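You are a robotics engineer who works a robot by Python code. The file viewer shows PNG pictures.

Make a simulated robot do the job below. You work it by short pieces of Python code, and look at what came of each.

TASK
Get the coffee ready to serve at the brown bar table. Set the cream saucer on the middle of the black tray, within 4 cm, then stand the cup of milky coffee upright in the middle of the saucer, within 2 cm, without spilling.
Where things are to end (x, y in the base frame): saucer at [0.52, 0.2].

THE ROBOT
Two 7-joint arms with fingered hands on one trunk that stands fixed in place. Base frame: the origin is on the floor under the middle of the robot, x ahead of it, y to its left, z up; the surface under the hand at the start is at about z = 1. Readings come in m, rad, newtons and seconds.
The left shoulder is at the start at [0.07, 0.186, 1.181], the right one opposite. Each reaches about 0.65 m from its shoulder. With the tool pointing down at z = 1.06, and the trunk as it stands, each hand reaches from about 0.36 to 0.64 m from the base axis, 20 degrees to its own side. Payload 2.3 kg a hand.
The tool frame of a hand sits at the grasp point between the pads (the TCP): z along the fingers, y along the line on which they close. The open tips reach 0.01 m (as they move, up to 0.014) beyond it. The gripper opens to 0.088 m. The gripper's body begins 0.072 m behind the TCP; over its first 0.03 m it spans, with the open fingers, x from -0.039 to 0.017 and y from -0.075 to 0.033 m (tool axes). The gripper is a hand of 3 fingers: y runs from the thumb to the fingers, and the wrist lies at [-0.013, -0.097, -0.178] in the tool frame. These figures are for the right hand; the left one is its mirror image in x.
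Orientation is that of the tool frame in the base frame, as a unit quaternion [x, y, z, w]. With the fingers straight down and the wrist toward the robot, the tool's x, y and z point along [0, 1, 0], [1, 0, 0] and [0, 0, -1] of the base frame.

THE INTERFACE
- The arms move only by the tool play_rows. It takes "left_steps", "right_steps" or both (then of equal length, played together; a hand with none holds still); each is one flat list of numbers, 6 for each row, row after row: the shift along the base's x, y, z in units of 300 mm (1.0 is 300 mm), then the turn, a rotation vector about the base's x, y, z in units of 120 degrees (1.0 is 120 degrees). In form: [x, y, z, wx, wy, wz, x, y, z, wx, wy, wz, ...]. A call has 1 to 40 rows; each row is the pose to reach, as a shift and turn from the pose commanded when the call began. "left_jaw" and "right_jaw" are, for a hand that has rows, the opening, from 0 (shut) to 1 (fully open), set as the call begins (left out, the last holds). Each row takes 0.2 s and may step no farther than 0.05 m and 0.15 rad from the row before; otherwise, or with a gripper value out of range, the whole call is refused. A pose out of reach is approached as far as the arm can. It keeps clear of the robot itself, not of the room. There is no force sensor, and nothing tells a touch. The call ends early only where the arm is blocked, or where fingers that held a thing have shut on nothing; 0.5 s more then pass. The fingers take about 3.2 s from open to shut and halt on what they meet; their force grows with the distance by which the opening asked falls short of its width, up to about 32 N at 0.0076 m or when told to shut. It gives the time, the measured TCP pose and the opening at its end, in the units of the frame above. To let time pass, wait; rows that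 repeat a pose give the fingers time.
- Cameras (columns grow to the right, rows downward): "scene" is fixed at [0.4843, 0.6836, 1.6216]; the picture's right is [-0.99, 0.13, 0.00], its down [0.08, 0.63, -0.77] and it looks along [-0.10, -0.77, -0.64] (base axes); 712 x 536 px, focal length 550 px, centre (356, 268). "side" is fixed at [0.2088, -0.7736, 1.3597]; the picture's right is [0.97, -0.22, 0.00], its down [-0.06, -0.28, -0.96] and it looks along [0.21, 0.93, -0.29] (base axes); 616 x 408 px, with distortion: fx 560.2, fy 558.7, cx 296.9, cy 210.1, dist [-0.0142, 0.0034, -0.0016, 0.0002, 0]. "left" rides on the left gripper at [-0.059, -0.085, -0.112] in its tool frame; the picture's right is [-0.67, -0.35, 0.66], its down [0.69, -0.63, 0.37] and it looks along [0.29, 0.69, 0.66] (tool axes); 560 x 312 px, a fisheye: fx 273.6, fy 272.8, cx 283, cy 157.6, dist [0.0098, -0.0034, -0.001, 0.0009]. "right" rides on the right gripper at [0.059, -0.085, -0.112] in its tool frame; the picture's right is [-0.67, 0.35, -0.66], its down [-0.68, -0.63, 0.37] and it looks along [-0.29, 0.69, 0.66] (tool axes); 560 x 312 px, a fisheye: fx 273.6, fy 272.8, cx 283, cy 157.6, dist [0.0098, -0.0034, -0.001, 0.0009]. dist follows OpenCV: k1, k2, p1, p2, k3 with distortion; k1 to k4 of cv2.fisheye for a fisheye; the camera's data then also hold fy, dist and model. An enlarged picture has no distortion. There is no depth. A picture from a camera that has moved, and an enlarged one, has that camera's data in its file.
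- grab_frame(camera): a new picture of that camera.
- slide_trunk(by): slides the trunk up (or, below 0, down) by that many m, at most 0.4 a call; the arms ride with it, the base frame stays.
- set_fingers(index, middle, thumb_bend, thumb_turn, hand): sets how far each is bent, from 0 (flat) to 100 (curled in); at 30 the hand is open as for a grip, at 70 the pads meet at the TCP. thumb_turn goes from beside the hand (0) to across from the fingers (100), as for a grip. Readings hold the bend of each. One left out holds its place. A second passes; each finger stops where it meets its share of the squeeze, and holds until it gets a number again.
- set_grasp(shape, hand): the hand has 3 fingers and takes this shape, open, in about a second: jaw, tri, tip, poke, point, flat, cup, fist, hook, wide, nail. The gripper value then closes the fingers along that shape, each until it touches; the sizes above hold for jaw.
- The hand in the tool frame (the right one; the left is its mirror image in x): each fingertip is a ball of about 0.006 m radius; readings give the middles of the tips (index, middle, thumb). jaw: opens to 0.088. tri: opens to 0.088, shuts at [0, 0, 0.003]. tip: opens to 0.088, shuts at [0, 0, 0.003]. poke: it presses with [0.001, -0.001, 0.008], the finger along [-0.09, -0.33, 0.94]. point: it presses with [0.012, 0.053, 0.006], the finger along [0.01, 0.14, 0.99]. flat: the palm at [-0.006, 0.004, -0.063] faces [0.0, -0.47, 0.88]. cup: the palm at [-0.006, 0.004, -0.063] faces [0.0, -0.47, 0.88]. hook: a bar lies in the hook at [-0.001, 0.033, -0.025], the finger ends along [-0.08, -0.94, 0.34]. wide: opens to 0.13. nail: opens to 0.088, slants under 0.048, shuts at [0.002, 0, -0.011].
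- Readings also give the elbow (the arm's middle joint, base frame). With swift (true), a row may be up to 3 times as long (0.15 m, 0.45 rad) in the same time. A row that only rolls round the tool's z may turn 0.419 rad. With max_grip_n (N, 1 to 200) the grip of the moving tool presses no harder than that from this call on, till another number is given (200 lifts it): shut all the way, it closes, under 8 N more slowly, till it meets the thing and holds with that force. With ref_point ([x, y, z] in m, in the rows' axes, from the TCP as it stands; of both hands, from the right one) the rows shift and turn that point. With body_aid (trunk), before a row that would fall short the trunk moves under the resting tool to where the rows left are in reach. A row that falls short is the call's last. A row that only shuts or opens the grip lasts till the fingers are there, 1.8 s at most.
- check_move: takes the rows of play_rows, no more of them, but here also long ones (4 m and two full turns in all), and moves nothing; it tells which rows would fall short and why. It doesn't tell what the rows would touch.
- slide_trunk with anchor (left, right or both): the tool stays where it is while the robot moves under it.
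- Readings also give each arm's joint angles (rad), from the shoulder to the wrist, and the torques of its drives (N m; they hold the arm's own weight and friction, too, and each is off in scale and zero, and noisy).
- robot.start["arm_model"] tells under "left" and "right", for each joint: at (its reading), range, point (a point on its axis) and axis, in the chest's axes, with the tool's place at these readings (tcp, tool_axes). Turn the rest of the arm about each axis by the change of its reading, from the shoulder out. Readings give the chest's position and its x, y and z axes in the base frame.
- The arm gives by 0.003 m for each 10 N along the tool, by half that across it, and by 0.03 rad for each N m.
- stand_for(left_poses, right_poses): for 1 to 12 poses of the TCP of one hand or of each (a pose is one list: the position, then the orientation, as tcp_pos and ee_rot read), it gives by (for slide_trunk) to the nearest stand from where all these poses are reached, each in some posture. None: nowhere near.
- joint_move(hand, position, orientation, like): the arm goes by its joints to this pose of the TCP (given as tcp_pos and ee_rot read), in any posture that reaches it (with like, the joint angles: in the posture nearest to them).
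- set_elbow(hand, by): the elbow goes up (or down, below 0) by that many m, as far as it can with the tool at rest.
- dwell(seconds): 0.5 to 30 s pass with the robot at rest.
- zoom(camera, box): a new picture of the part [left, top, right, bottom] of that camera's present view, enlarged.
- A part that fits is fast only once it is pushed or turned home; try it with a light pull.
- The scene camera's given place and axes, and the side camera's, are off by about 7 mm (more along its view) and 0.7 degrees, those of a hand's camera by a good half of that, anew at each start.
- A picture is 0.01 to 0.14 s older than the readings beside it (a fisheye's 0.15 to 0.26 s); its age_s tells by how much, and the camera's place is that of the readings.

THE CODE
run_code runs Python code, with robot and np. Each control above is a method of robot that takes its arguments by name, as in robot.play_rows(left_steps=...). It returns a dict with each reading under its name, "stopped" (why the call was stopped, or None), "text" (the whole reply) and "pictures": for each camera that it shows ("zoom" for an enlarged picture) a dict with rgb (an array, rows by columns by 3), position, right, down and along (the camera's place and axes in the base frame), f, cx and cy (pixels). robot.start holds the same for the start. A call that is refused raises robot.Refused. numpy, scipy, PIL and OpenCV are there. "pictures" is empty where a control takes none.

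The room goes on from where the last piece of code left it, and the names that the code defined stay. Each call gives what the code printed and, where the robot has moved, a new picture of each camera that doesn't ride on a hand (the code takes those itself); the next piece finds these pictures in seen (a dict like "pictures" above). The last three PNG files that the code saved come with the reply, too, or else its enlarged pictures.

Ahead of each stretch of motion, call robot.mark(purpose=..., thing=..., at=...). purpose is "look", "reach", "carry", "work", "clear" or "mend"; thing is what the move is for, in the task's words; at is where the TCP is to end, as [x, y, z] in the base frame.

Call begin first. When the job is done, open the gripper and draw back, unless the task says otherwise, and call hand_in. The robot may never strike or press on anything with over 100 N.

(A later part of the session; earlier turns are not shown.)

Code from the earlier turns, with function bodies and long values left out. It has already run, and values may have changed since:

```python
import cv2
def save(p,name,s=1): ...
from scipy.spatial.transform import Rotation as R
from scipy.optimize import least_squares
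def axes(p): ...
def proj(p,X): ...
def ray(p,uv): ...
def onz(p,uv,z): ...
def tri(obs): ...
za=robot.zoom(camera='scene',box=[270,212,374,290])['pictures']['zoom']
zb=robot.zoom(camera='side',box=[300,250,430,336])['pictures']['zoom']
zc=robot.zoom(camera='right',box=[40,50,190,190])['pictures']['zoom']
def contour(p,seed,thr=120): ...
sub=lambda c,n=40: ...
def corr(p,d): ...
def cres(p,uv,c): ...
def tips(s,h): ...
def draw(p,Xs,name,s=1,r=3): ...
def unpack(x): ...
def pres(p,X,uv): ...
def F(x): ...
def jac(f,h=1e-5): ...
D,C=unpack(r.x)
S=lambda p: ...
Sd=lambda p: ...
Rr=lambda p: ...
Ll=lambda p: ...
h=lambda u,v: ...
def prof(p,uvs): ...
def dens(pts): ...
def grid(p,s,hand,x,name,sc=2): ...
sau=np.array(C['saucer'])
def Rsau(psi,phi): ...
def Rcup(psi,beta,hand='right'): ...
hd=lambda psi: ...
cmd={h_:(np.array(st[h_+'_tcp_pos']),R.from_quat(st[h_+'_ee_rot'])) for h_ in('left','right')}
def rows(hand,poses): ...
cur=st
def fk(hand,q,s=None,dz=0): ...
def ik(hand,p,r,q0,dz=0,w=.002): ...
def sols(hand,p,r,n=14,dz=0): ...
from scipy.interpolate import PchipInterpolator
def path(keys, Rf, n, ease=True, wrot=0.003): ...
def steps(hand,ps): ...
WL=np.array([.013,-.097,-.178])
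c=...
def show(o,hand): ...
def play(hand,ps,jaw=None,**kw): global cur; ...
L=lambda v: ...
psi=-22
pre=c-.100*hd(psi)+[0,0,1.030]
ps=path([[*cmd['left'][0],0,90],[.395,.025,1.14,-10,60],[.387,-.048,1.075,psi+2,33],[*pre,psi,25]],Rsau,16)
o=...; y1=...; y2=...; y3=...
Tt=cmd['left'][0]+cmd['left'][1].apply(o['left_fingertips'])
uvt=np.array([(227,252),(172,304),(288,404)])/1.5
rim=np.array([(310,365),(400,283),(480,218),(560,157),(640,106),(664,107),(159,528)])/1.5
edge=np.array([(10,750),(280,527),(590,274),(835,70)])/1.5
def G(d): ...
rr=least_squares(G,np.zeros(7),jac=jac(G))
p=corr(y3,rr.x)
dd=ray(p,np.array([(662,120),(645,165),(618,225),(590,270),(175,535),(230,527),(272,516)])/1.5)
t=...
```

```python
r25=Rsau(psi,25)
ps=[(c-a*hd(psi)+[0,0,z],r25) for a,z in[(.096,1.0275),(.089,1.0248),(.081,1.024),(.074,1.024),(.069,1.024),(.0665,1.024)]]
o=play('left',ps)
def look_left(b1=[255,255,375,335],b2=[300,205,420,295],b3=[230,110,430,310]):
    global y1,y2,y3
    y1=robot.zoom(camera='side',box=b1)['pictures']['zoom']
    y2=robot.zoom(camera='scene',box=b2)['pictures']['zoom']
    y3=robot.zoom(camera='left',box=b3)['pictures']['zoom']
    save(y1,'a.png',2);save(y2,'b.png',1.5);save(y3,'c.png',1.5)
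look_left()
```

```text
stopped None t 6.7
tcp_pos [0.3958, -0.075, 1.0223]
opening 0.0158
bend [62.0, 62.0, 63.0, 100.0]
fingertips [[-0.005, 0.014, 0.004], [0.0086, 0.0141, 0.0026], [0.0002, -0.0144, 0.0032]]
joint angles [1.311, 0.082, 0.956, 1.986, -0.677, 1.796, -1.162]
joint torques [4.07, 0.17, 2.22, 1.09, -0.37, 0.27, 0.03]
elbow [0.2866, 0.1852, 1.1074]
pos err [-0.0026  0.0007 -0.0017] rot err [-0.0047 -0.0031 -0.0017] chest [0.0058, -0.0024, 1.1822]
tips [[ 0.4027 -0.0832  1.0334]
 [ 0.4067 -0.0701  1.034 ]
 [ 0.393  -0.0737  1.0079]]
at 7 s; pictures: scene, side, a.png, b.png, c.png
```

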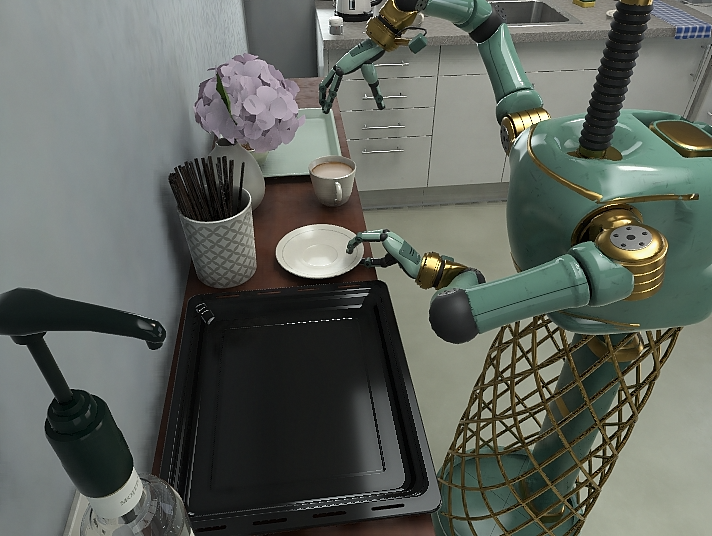

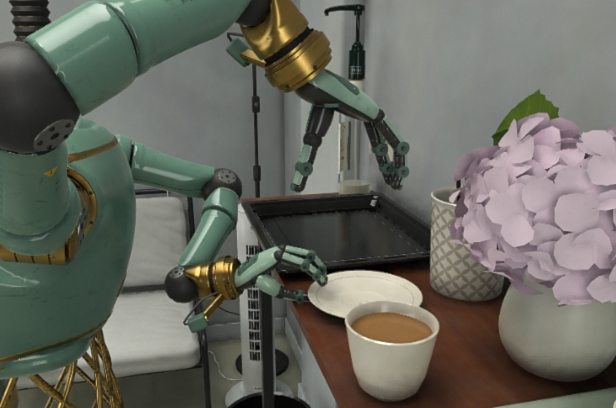

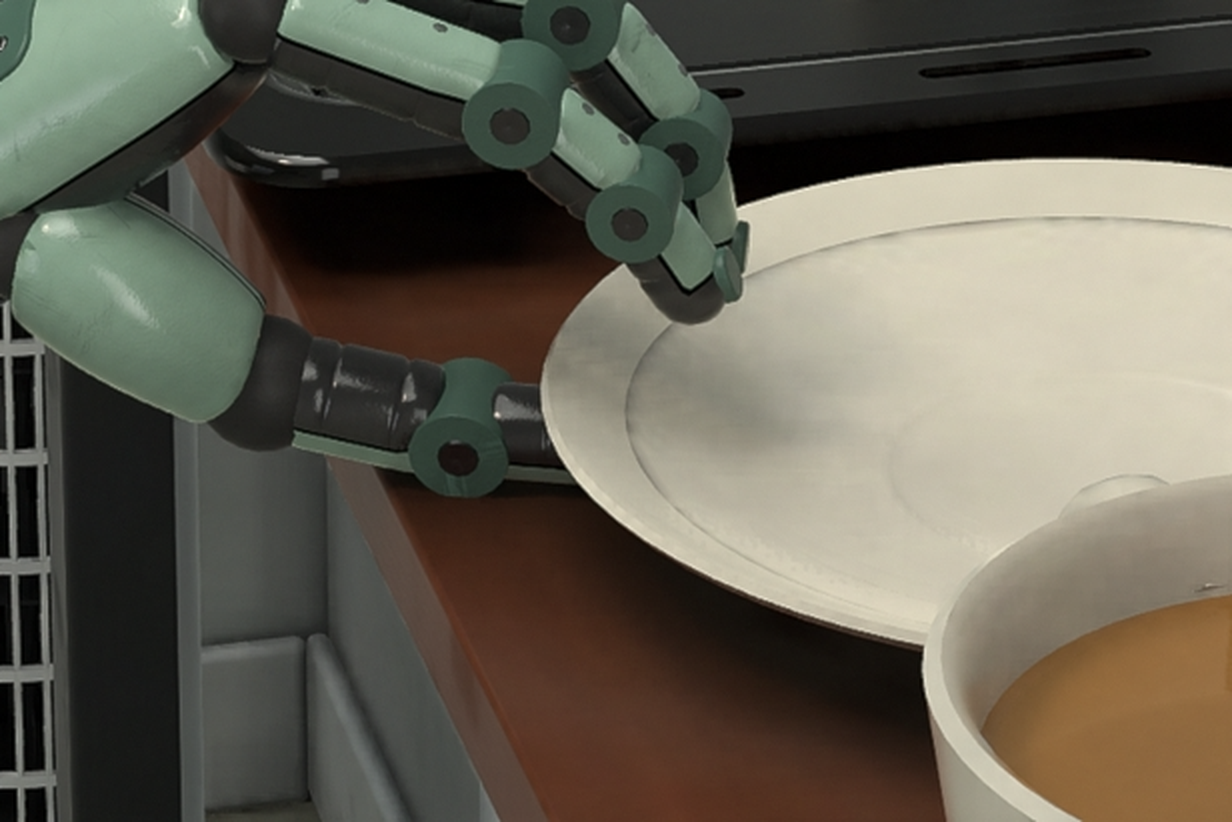

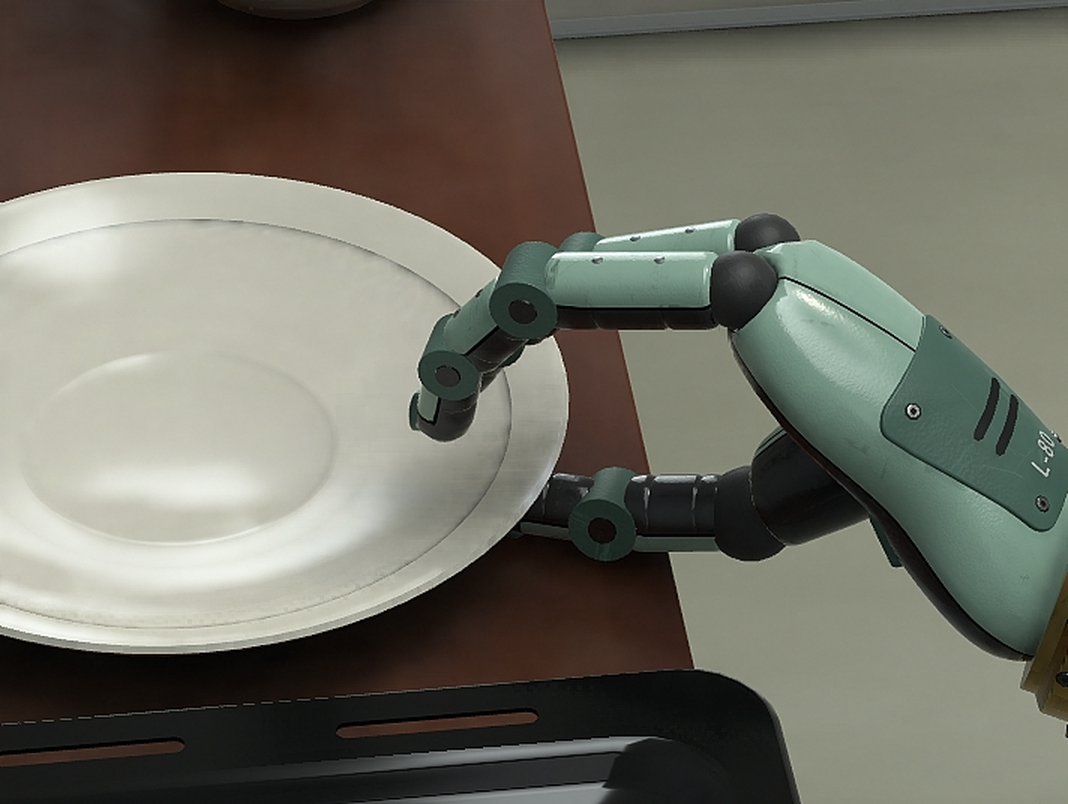

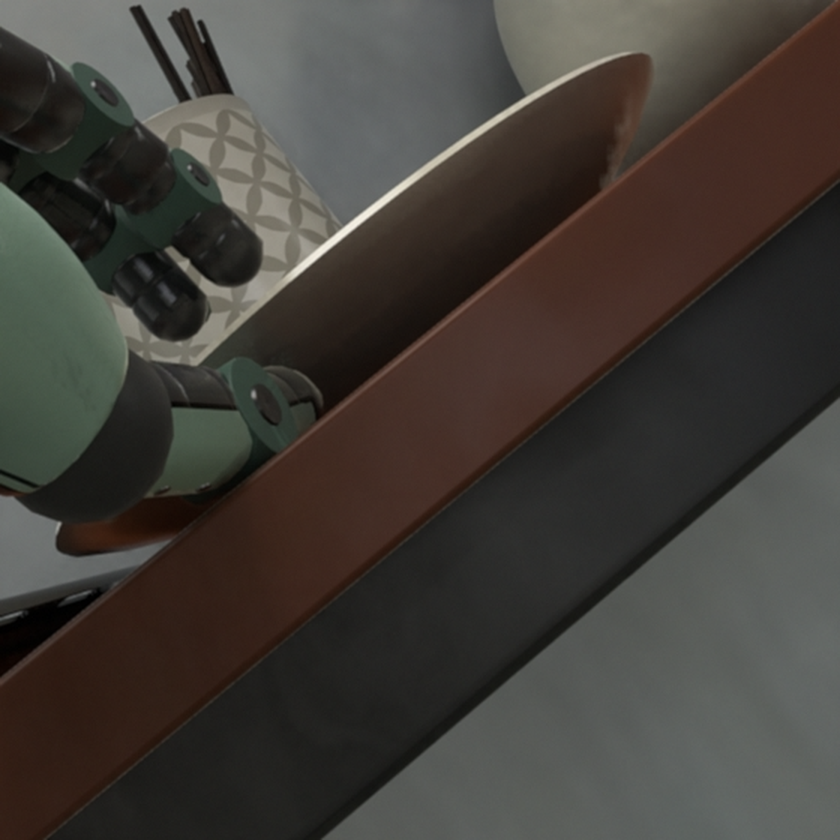

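```python
from scipy.ndimage import map_coordinates
def ring(x,rad,dz=0,n=721):
    th=np.linspace(0,2*np.pi,n);return x[:3]+R.from_rotvec([x[3],x[4],0]).apply(np.c_[rad*np.cos(th),rad*np.sin(th),np.full(n,dz)])
def rres(p,uv,X):
    q=proj(p,X);uv=np.array(uv,float)
    i=np.argmin(((uv[:,None]-q[None,:-1])**2).sum(2),1);t=q[i+1]-q[i];t/=np.linalg.norm(t,axis=1)[:,None]
    e=uv-q[i];return (e[:,0]*t[:,1]-e[:,1]*t[:,0])/p['f']*((X[i]-p['position'])@p['along'])
def fitring(obs,x0,rad):
    f=lambda x:np.concatenate([rres(p,uv,ring(x,rad)) for p,uv in obs])*1000
    r=least_squares(f,np.array(x0,float),jac=jac(f));n=R.from_rotvec([r.x[3],r.x[4],0]).apply([0,0,1])
    print('centre',r.x[:3],'tilt deg',np.degrees(np.arccos(n[2])).round(1),'toward',np.degrees(np.arctan2(n[1],n[0])).round(0),'res mm',np.abs(r.fun).mean().round(2));return r.x
xs=fitring([(Sd(y1),np.array([(541,390),(600,283),(800,191),(1090,158),(1220,164),(640,537),(900,642)])/2),
            (S(y2),np.array([(10,201),(200,171),(400,210),(569,400),(480,557),(160,654),(10,637)])/1.5)],[*sau[:3],0,0],sau[3])
a=onz(Sd(y1),[h(459,456)],1.0115)[0];b=onz(S(y2),[np.array([602,530])/1.5],1.0115)[0];print(a,b,np.linalg.norm(((a+b)/2-xs[:3])[:2]))
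```

```text
centre [ 0.4601 -0.1004  1.0219] tilt deg 0.5 toward 174.0 res mm 0.2
[ 0.3725 -0.0779  1.0115] [ 0.3786 -0.0612  1.0115] 0.09003881231233234
at 7 s; pictures: none, as the robot has not moved
```

```python
g=c-.0625*hd(psi)+[0,0,1.0237]
robot.mark(purpose='reach',thing='cream saucer',at=L(g))
o=play('left',[(g,r25)])
yq=robot.zoom(camera='scene',box=[300,205,420,295])['pictures']['zoom']
o=play('left',[(g,r25)],jaw=0)
look_left([270,245,430,345],[265,195,405,300])
```

```text
stopped None t 7.3
tcp_pos [0.3988, -0.0771, 1.0231]
opening 0.0159
bend [62.0, 62.0, 63.0, 100.0]
fingertips [[-0.005, 0.014, 0.004], [0.0086, 0.0141, 0.0026], [0.0002, -0.0144, 0.0032]]
joint angles [1.312, 0.079, 0.963, 1.967, -0.667, 1.78, -1.155]
joint torques [4.69, -0.72, 2.65, 0.48, -0.16, 0.08, 0.04]
elbow [0.2878, 0.1848, 1.1108]
pos err [-0.0033  0.0001 -0.0006] rot err [-0.0042 -0.0019 -0.0049] chest [0.0035, -0.0022, 1.1813]
tips [[ 0.4057 -0.0853  1.0341]
 [ 0.4097 -0.0722  1.0348]
 [ 0.396  -0.0758  1.0087]]
stopped None t 8.6
tcp_pos [0.3995, -0.0774, 1.0222]
opening 0.0011
bend [71.0, 72.0, 66.0, 100.0]
fingertips [[-0.0049, 0.0015, 0.0022], [0.0091, 0.002, 0.0023], [0.0, -0.009, 0.0009]]
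joint angles [1.312, 0.077, 0.962, 1.967, -0.67, 1.782, -1.155]
joint torques [4.55, -0.83, 2.7, 1.16, -0.58, 0.29, 0.07]
elbow [0.2878, 0.1848, 1.1108]
pos err [-0.0026 -0.0002 -0.0015] rot err [-0.0048 -0.0011 -0.0035] chest [0.0043, -0.0027, 1.1819]
tips [[ 0.4001 -0.0829  1.0227]
 [ 0.4057 -0.0701  1.023 ]
 [ 0.3967 -0.0763  1.0137]]
at 9 s; pictures: scene, side, a.png, b.png, c.png
```

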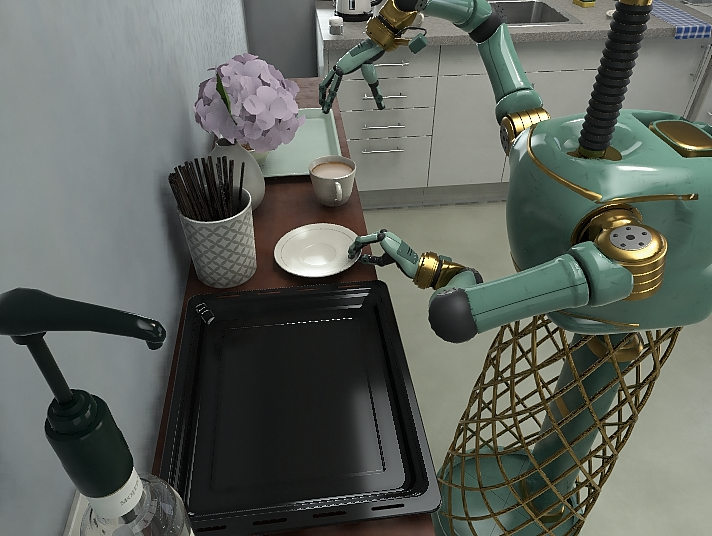

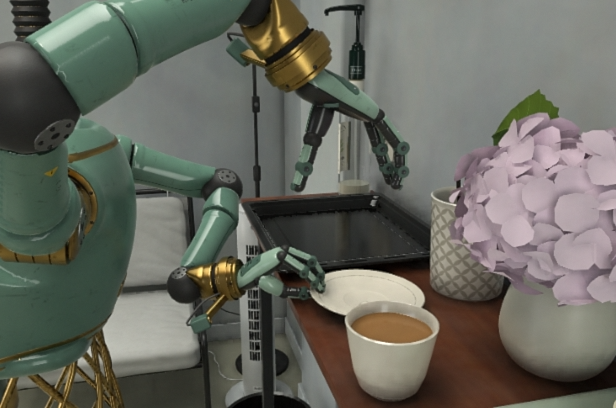

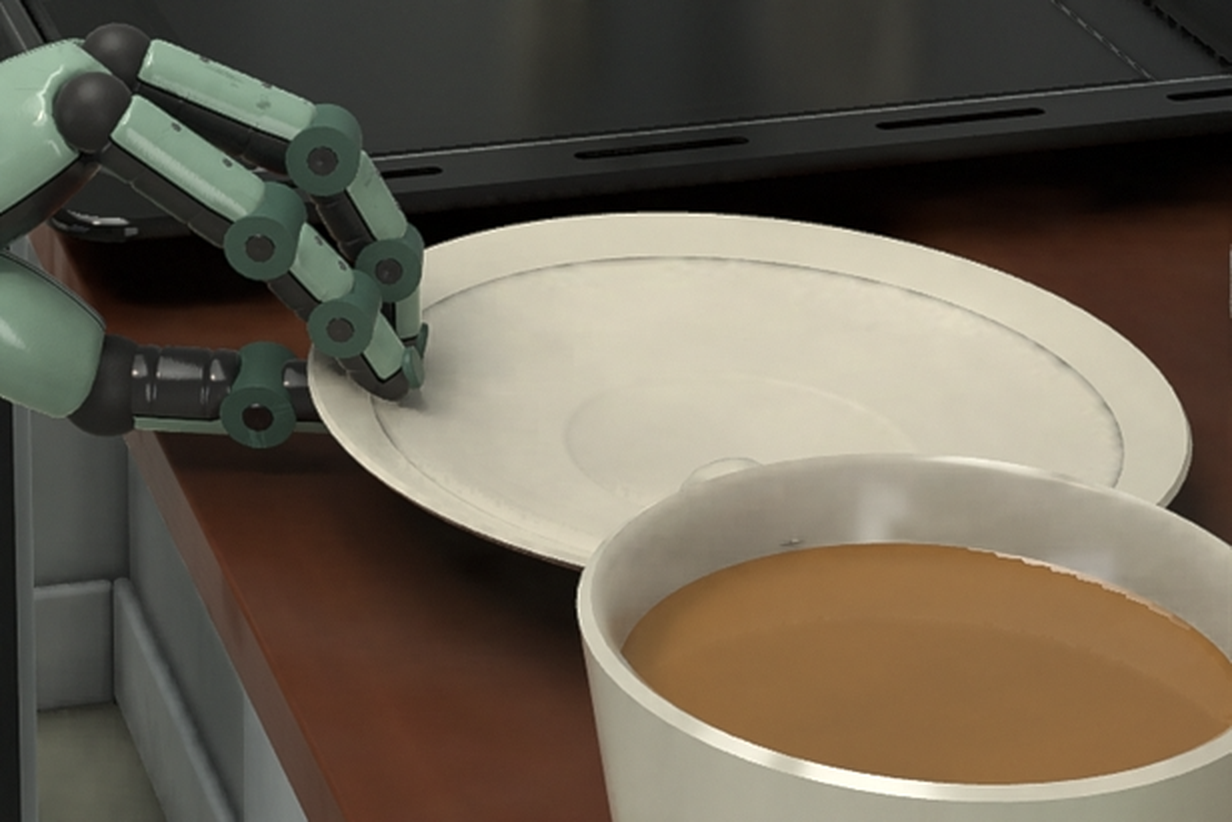

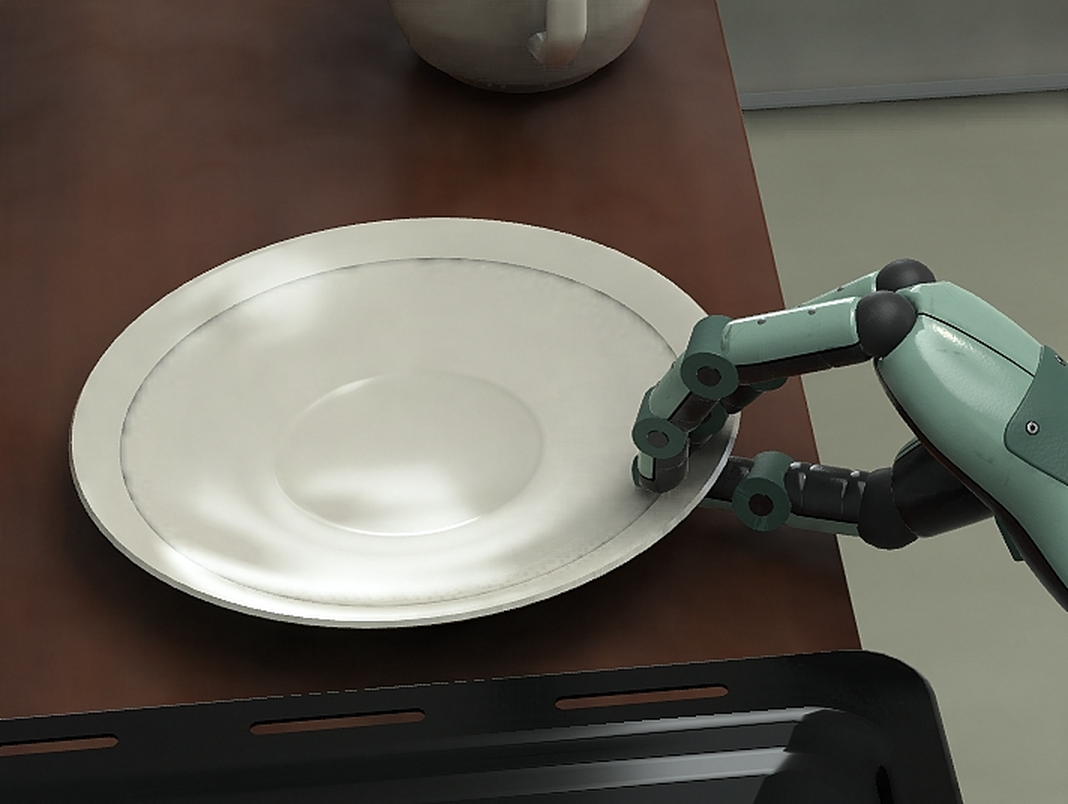

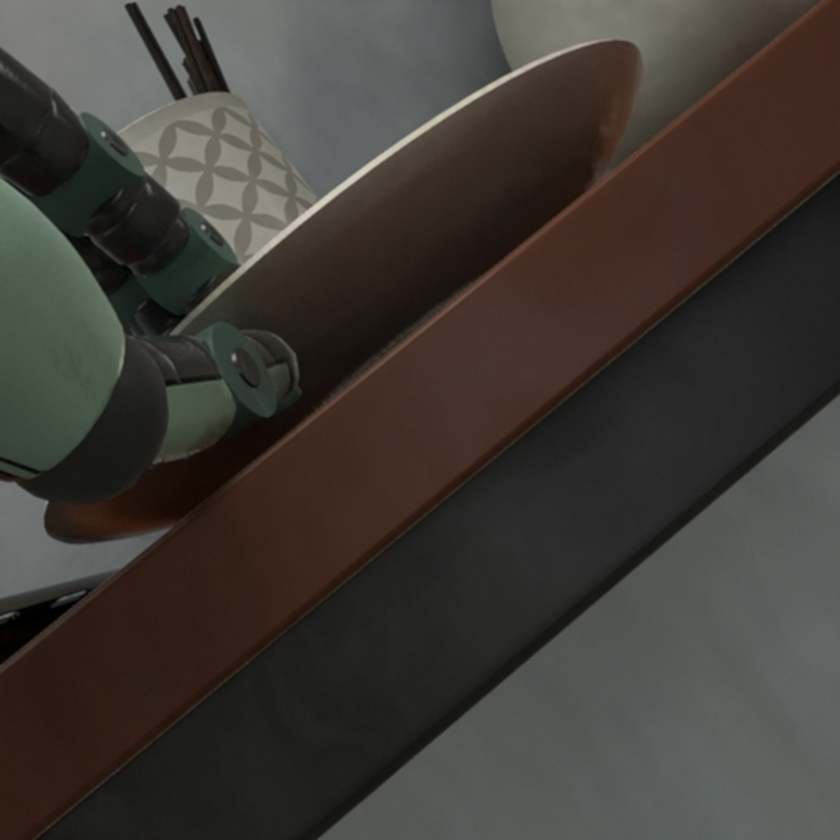

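```python
robot.mark(purpose='carry',thing='cream saucer',at=[.452,.2,1.028])
ps=path([[*g,psi,25],[*(g+[0.002,0,.045]),psi,20]],Rsau,7,ease=.4)
t=robot.check_move(left_steps=rows('left',ps))['text'];print(t)
o=play('left',ps)
look_left([270,220,440,335],[265,180,405,290])
```

```text
every row is in reach
left fingertips at the last pose, as now bent (base frame): [[0.402, -0.082, 1.068], [0.408, -0.069, 1.069], [0.4, -0.076, 1.06]]
stopped None t 10.5
tcp_pos [0.402, -0.0765, 1.0683]
opening 0.0001
bend [71.0, 70.0, 66.0, 100.0]
fingertips [[-0.0047, 0.001, 0.0029], [0.009, 0.0042, 0.0023], [0.0025, -0.0056, 0.0005]]
joint angles [1.407, 0.089, 1.005, 2.047, -0.668, 1.82, -1.201]
joint torques [5.49, -0.84, 3.29, 0.83, -0.78, 0.38, 0.07]
elbow [0.294, 0.1861, 1.1322]
pos err [-0.0021  0.0007 -0.0004] rot err [-0.0037 -0.0011 -0.0007] chest [0.0044, -0.0026, 1.1819]
tips [[ 0.4031 -0.082   1.0683]
 [ 0.4087 -0.0695  1.0714]
 [ 0.4016 -0.0737  1.0629]]
at 10 s; pictures: scene, side, a.png, b.png, c.png
```

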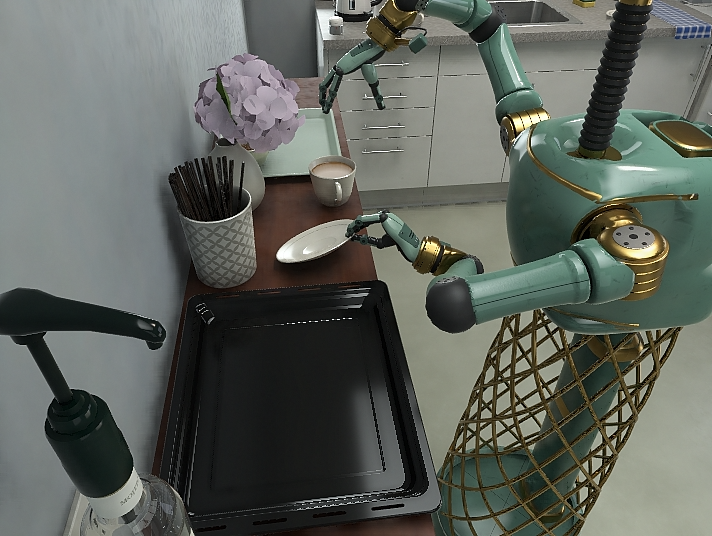

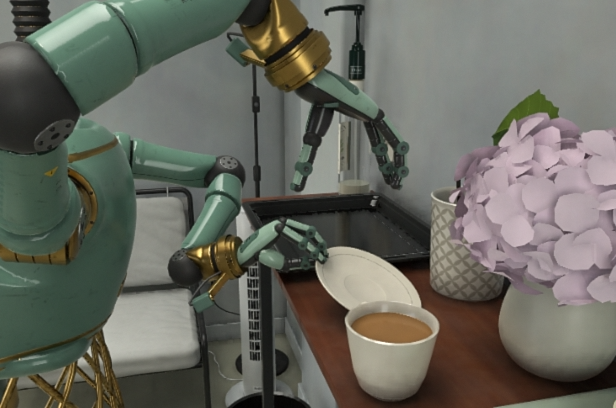

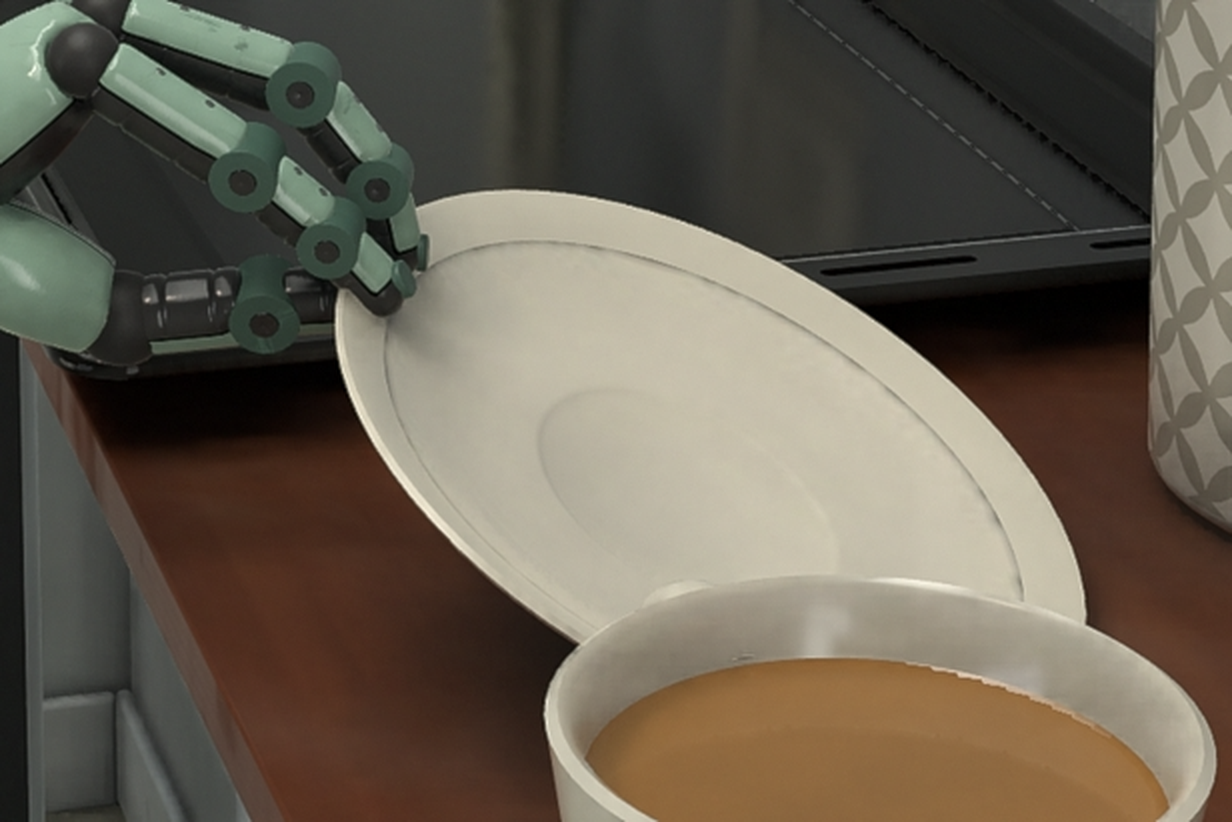

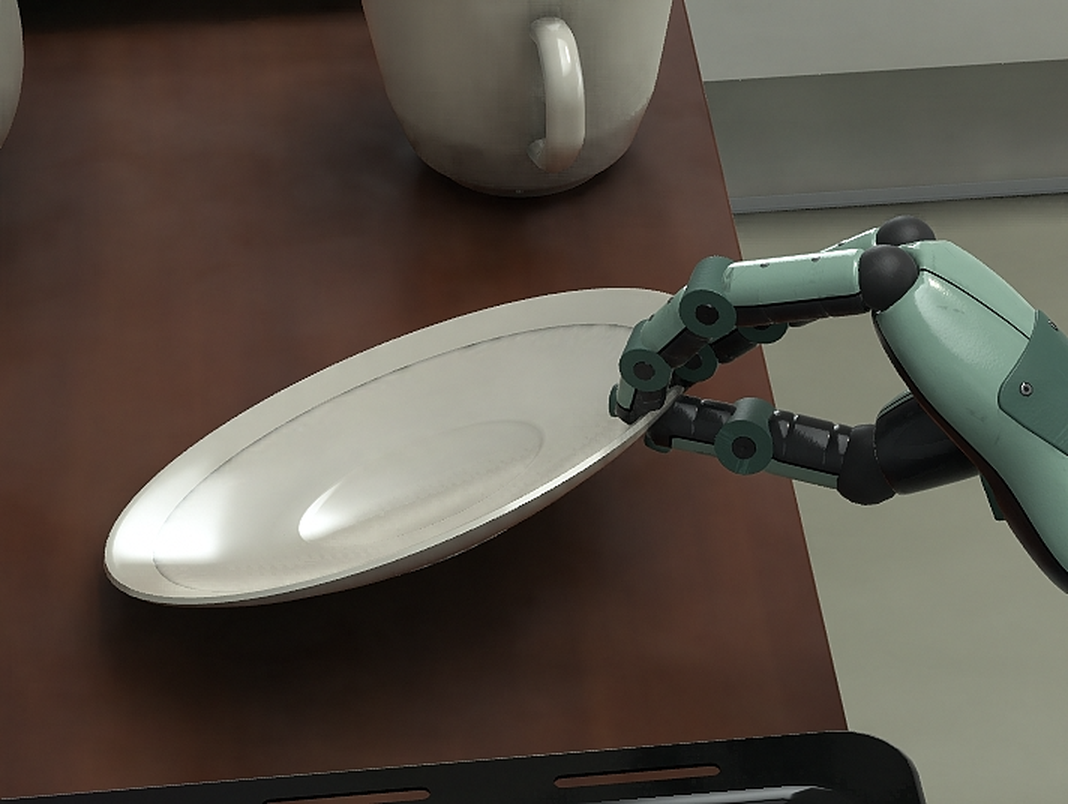

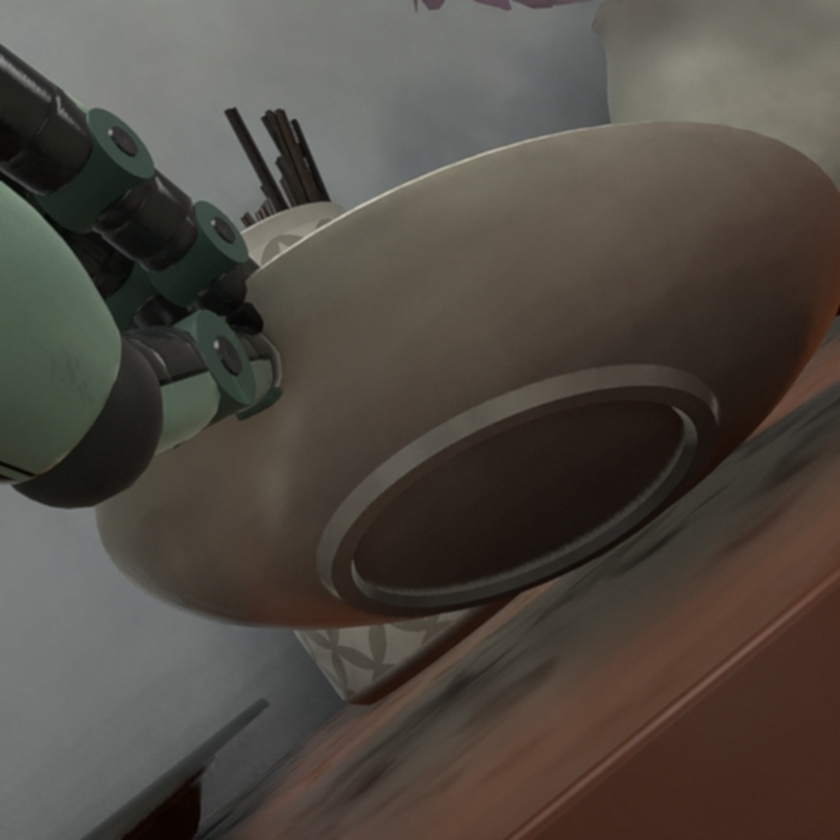

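```python
xs=fitring([(Sd(y1),np.array([(336,330),(420,208),(520,189),(700,225),(900,344),(1040,500),(1086,612),(400,480),(520,600)])/2),
            (S(y2),np.array([(104,555),(150,480),(300,376),(450,317),(620,288),(160,601),(300,588),(450,538),(600,455)])/1.5)],[.46,-.1,1.04,.15,.4],sau[3])
for rad,dz in[(.0793,-.002),(.068,-.0088),(.055,-.0145),(.040,-.0218)]: print(rad,ring(xs,rad,dz)[:,2].min())
Rs=R.from_rotvec([xs[3],xs[4],0]);tl=Rs.inv().apply(tips(o,'left')+[0,-.001,.003]-xs[:3]);print(tl,np.linalg.norm(tl[:,:2],axis=1))
w1=robot.zoom(camera='left',box=[250,140,330,220])['pictures']['zoom'];save(w1,'a.png',1.5)
w2=robot.zoom(camera='right',box=[20,60,180,200])['pictures']['zoom'];save(w2,'b.png',1.8)
```

```text
centre [ 0.4634 -0.1072  1.0392] tilt deg 25.2 toward -42.0 res mm 0.45
0.0793 1.0036712814542466
0.068 1.002329051936814
0.055 1.00270589892521
0.04 1.0024864461231981
[[-0.0662  0.0294  0.003 ]
 [-0.0612  0.0426  0.0041]
 [-0.0655  0.0358 -0.0047]] [0.0724 0.0746 0.0746]
at 10 s; pictures: a.png, b.png
```

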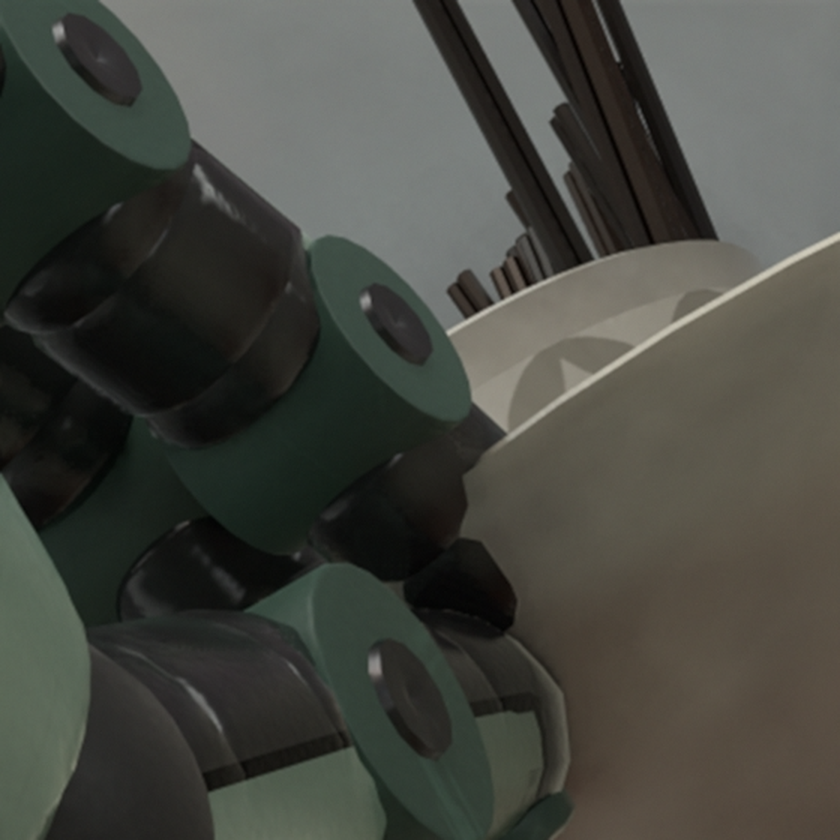

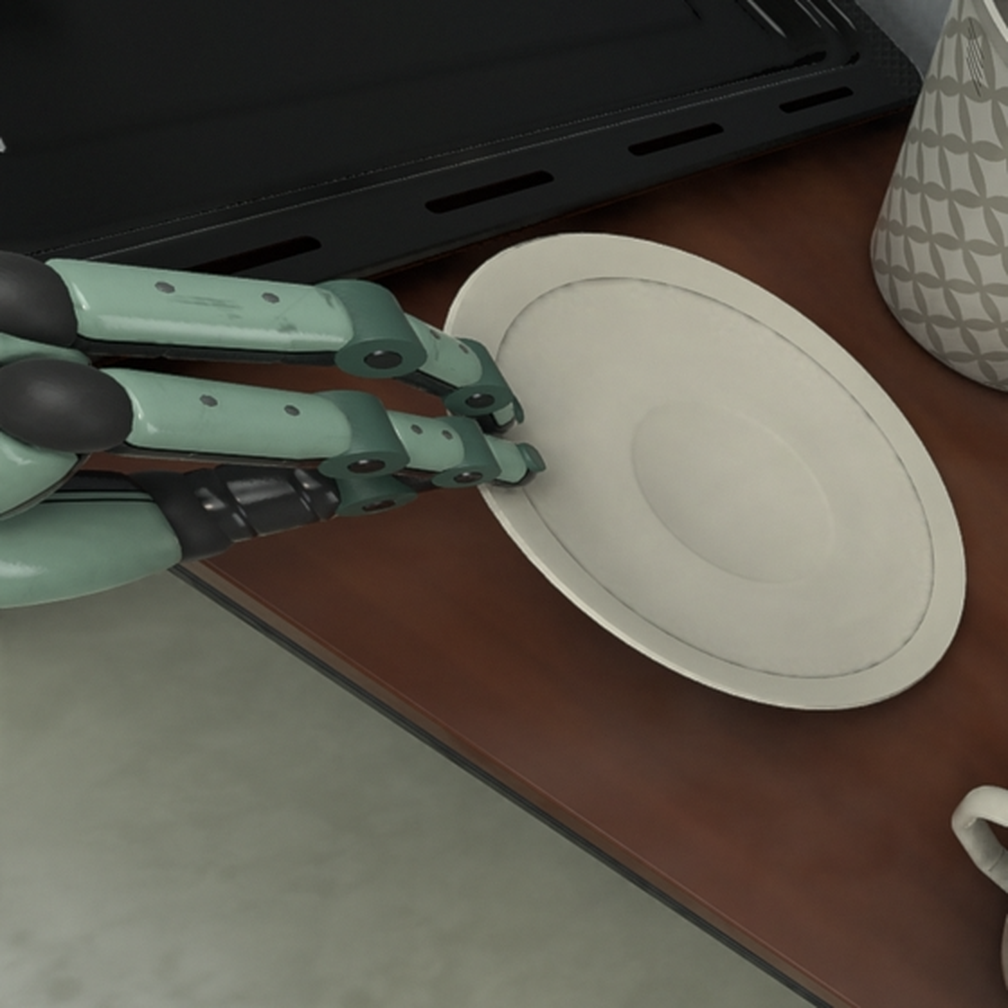

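```python
def snap_line(p,X,n=120,w=7):
    g_=cv2.GaussianBlur(p['rgb'].astype(np.float32).mean(2),(0,0),.8);q=proj(p,X);out=[]
    for i in np.linspace(0,len(q)-2,n).astype(int):
        t=q[i+1]-q[i];t/=np.linalg.norm(t);nn=np.array([-t[1],t[0]]);s=np.arange(-w-3,w+3.01,.25)
        P=q[i]+s[:,None]*nn
        if P.min()<3 or P[:,0].max()>g_.shape[1]-4 or P[:,1].max()>g_.shape[0]-4: continue
        v=np.mean([map_coordinates(g_,(P+k*t)[:,::-1].T,order=1) for k in(-2,-1,0,1,2)],0)
        if v.min()<90: continue
        d=np.minimum(v[:-24],v[24:])-v[12:-12];j=d.argmax()
        if d[j]>5: out.append(P[12+j])
    return np.array(out)
DZ=C['line'][2]-sau[2];RL=C['line'][3]
def fitline(pics,x0):
    x=np.array(x0,float)
    for w in(7,4):
        obs=[(p,snap_line(p,ring(x,RL,DZ),w=w)) for p in pics];obs=[a for a in obs if len(a[1])]
        f=lambda x:np.concatenate([rres(p,uv,ring(x,RL,DZ)) for p,uv in obs])*1000
        r=least_squares(f,x,jac=jac(f),loss='soft_l1',f_scale=.3);x=r.x
    n=R.from_rotvec([x[3],x[4],0]).apply([0,0,1])
    print('n',[len(a[1]) for a in obs],'centre',x[:3],'tilt',np.degrees(np.arccos(n[2])).round(1),'toward',np.degrees(np.arctan2(n[1],n[0])).round(0),'res',np.median(np.abs(r.fun)).round(2));return x
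x_=fitline([S(za),Sd(zb),Rr(zc)],[*sau[:3],0,0])
xs=fitline([Sd(y1),S(y2),Rr(w2)],xs)
for rad,dz in[(.0793,-.002),(.068,-.0088),(.055,-.0145),(.040,-.0218)]: print(rad,ring(xs,rad,dz)[:,2].min())
R0c=Rsau(psi,25)
dl=np.r_[R0c.inv().apply(rr.x[:3]+[0,0,.001]),R0c.inv().apply(rr.x[3:6])]
def LC(p):
    Q=R.from_quat(cur['left_ee_rot']);return corr(p,np.r_[Q.apply(dl[:3]),Q.apply(dl[3:])])
draw(LC(y3),np.r_[ring(xs,.0793,0,60),ring(xs,.04,-.0218,40)],'a.png',1.8,2)
w3=robot.zoom(camera='left',box=[310,200,420,290])['pictures']['zoom']
save((255*(w3['rgb']/255.)**.55).astype(np.uint8),'b.png',1.8)
```

```text
n [120, 83, 118] centre [ 0.46   -0.1006  1.0212] tilt 0.1 toward 3.0 res 0.13
n [70, 56, 109] centre [ 0.4635 -0.1063  1.0383] tilt 25.3 toward -42.0 res 0.28
0.0793 1.0026001657966213
0.068 1.001287332134587
0.055 1.0016959649059876
0.04 1.001513880243499
at 10 s; pictures: a.png, b.png
```

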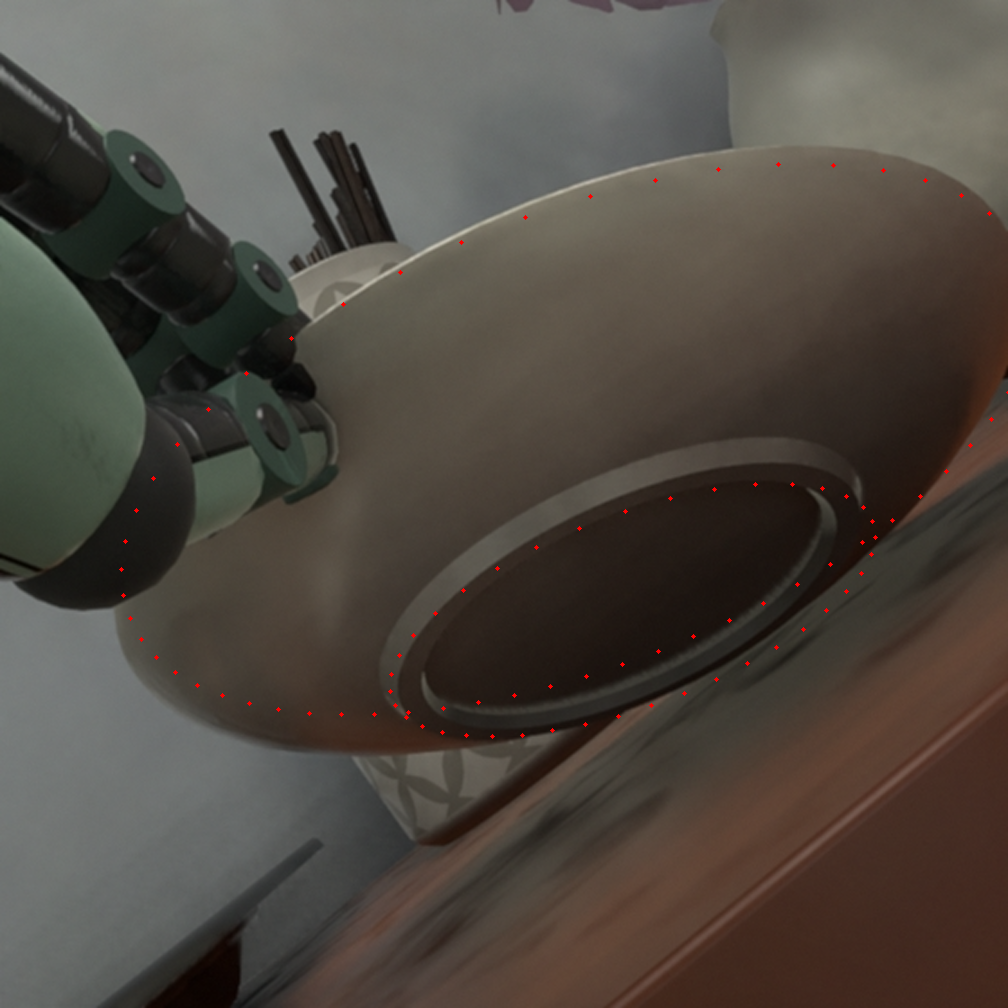

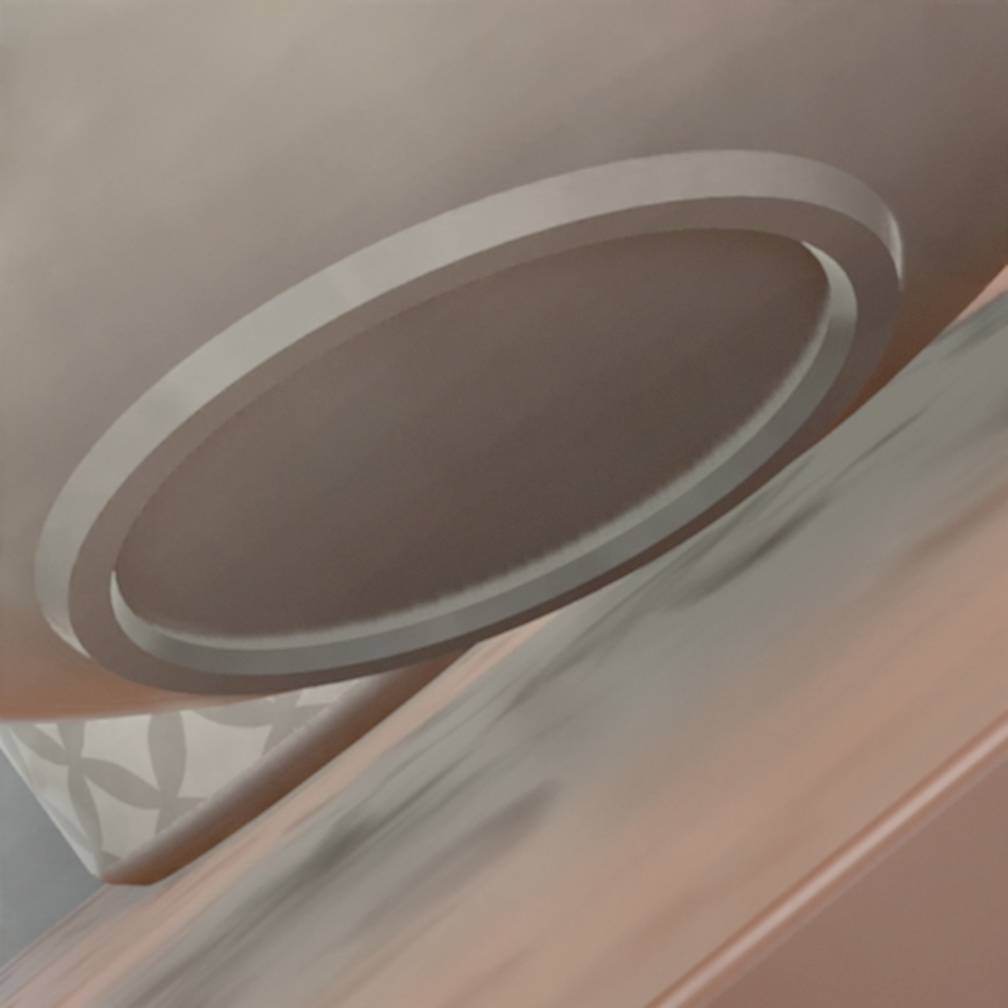

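```python
ps=path([[*cmd['left'][0],-22,20],[.400,-.076,1.035,-23,24],[.385,-.071,1.025,-27,25],[.350,-.059,1.022,-35,25]],Rsau,12,ease=.25)
print(steps('left',ps))
t=robot.check_move(left_steps=rows('left',ps))['text'];print(t)
if t.startswith('every'):
    robot.mark(purpose='mend',thing='cream saucer',at=L(ps[-1][0]))
    o=play('left',ps)
    look_left([240,240,410,350],[295,195,435,300])
    w2=robot.zoom(camera='right',box=[10,80,170,220])['pictures']['zoom'];save(w2,'c.png',1.5)
```

```text
(np.float64(0.010012906258744762), 0.037113354937195794)
every row is in reach
left fingertips at the last pose, as now bent (base frame): [[0.347, -0.064, 1.021], [0.357, -0.053, 1.023], [0.347, -0.054, 1.015]]
stopped None t 13.2
tcp_pos [0.3492, -0.0583, 1.0192]
opening 0.0001
bend [71.0, 72.0, 66.0, 100.0]
fingertips [[-0.0052, -0.0011, 0.0031], [0.0086, 0.0008, 0.0011], [-0.0007, -0.0074, 0.0012]]
joint angles [1.375, 0.204, 0.773, 2.215, -0.874, 1.761, -1.105]
joint torques [3.61, -0.85, 2.19, 1.35, -0.44, 0.17, 0.09]
elbow [0.291, 0.2162, 1.1185]
pos err [-0.0008  0.0007 -0.0028] rot err [-0.0032 -0.0003  0.0061] chest [0.0059, -0.0021, 1.1809]
tips [[ 0.3482 -0.0639  1.0169]
 [ 0.3552 -0.052   1.0194]
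 [ 0.3471 -0.0577  1.012 ]]
at 13 s; pictures: scene, side, a.png, b.png, c.png
```

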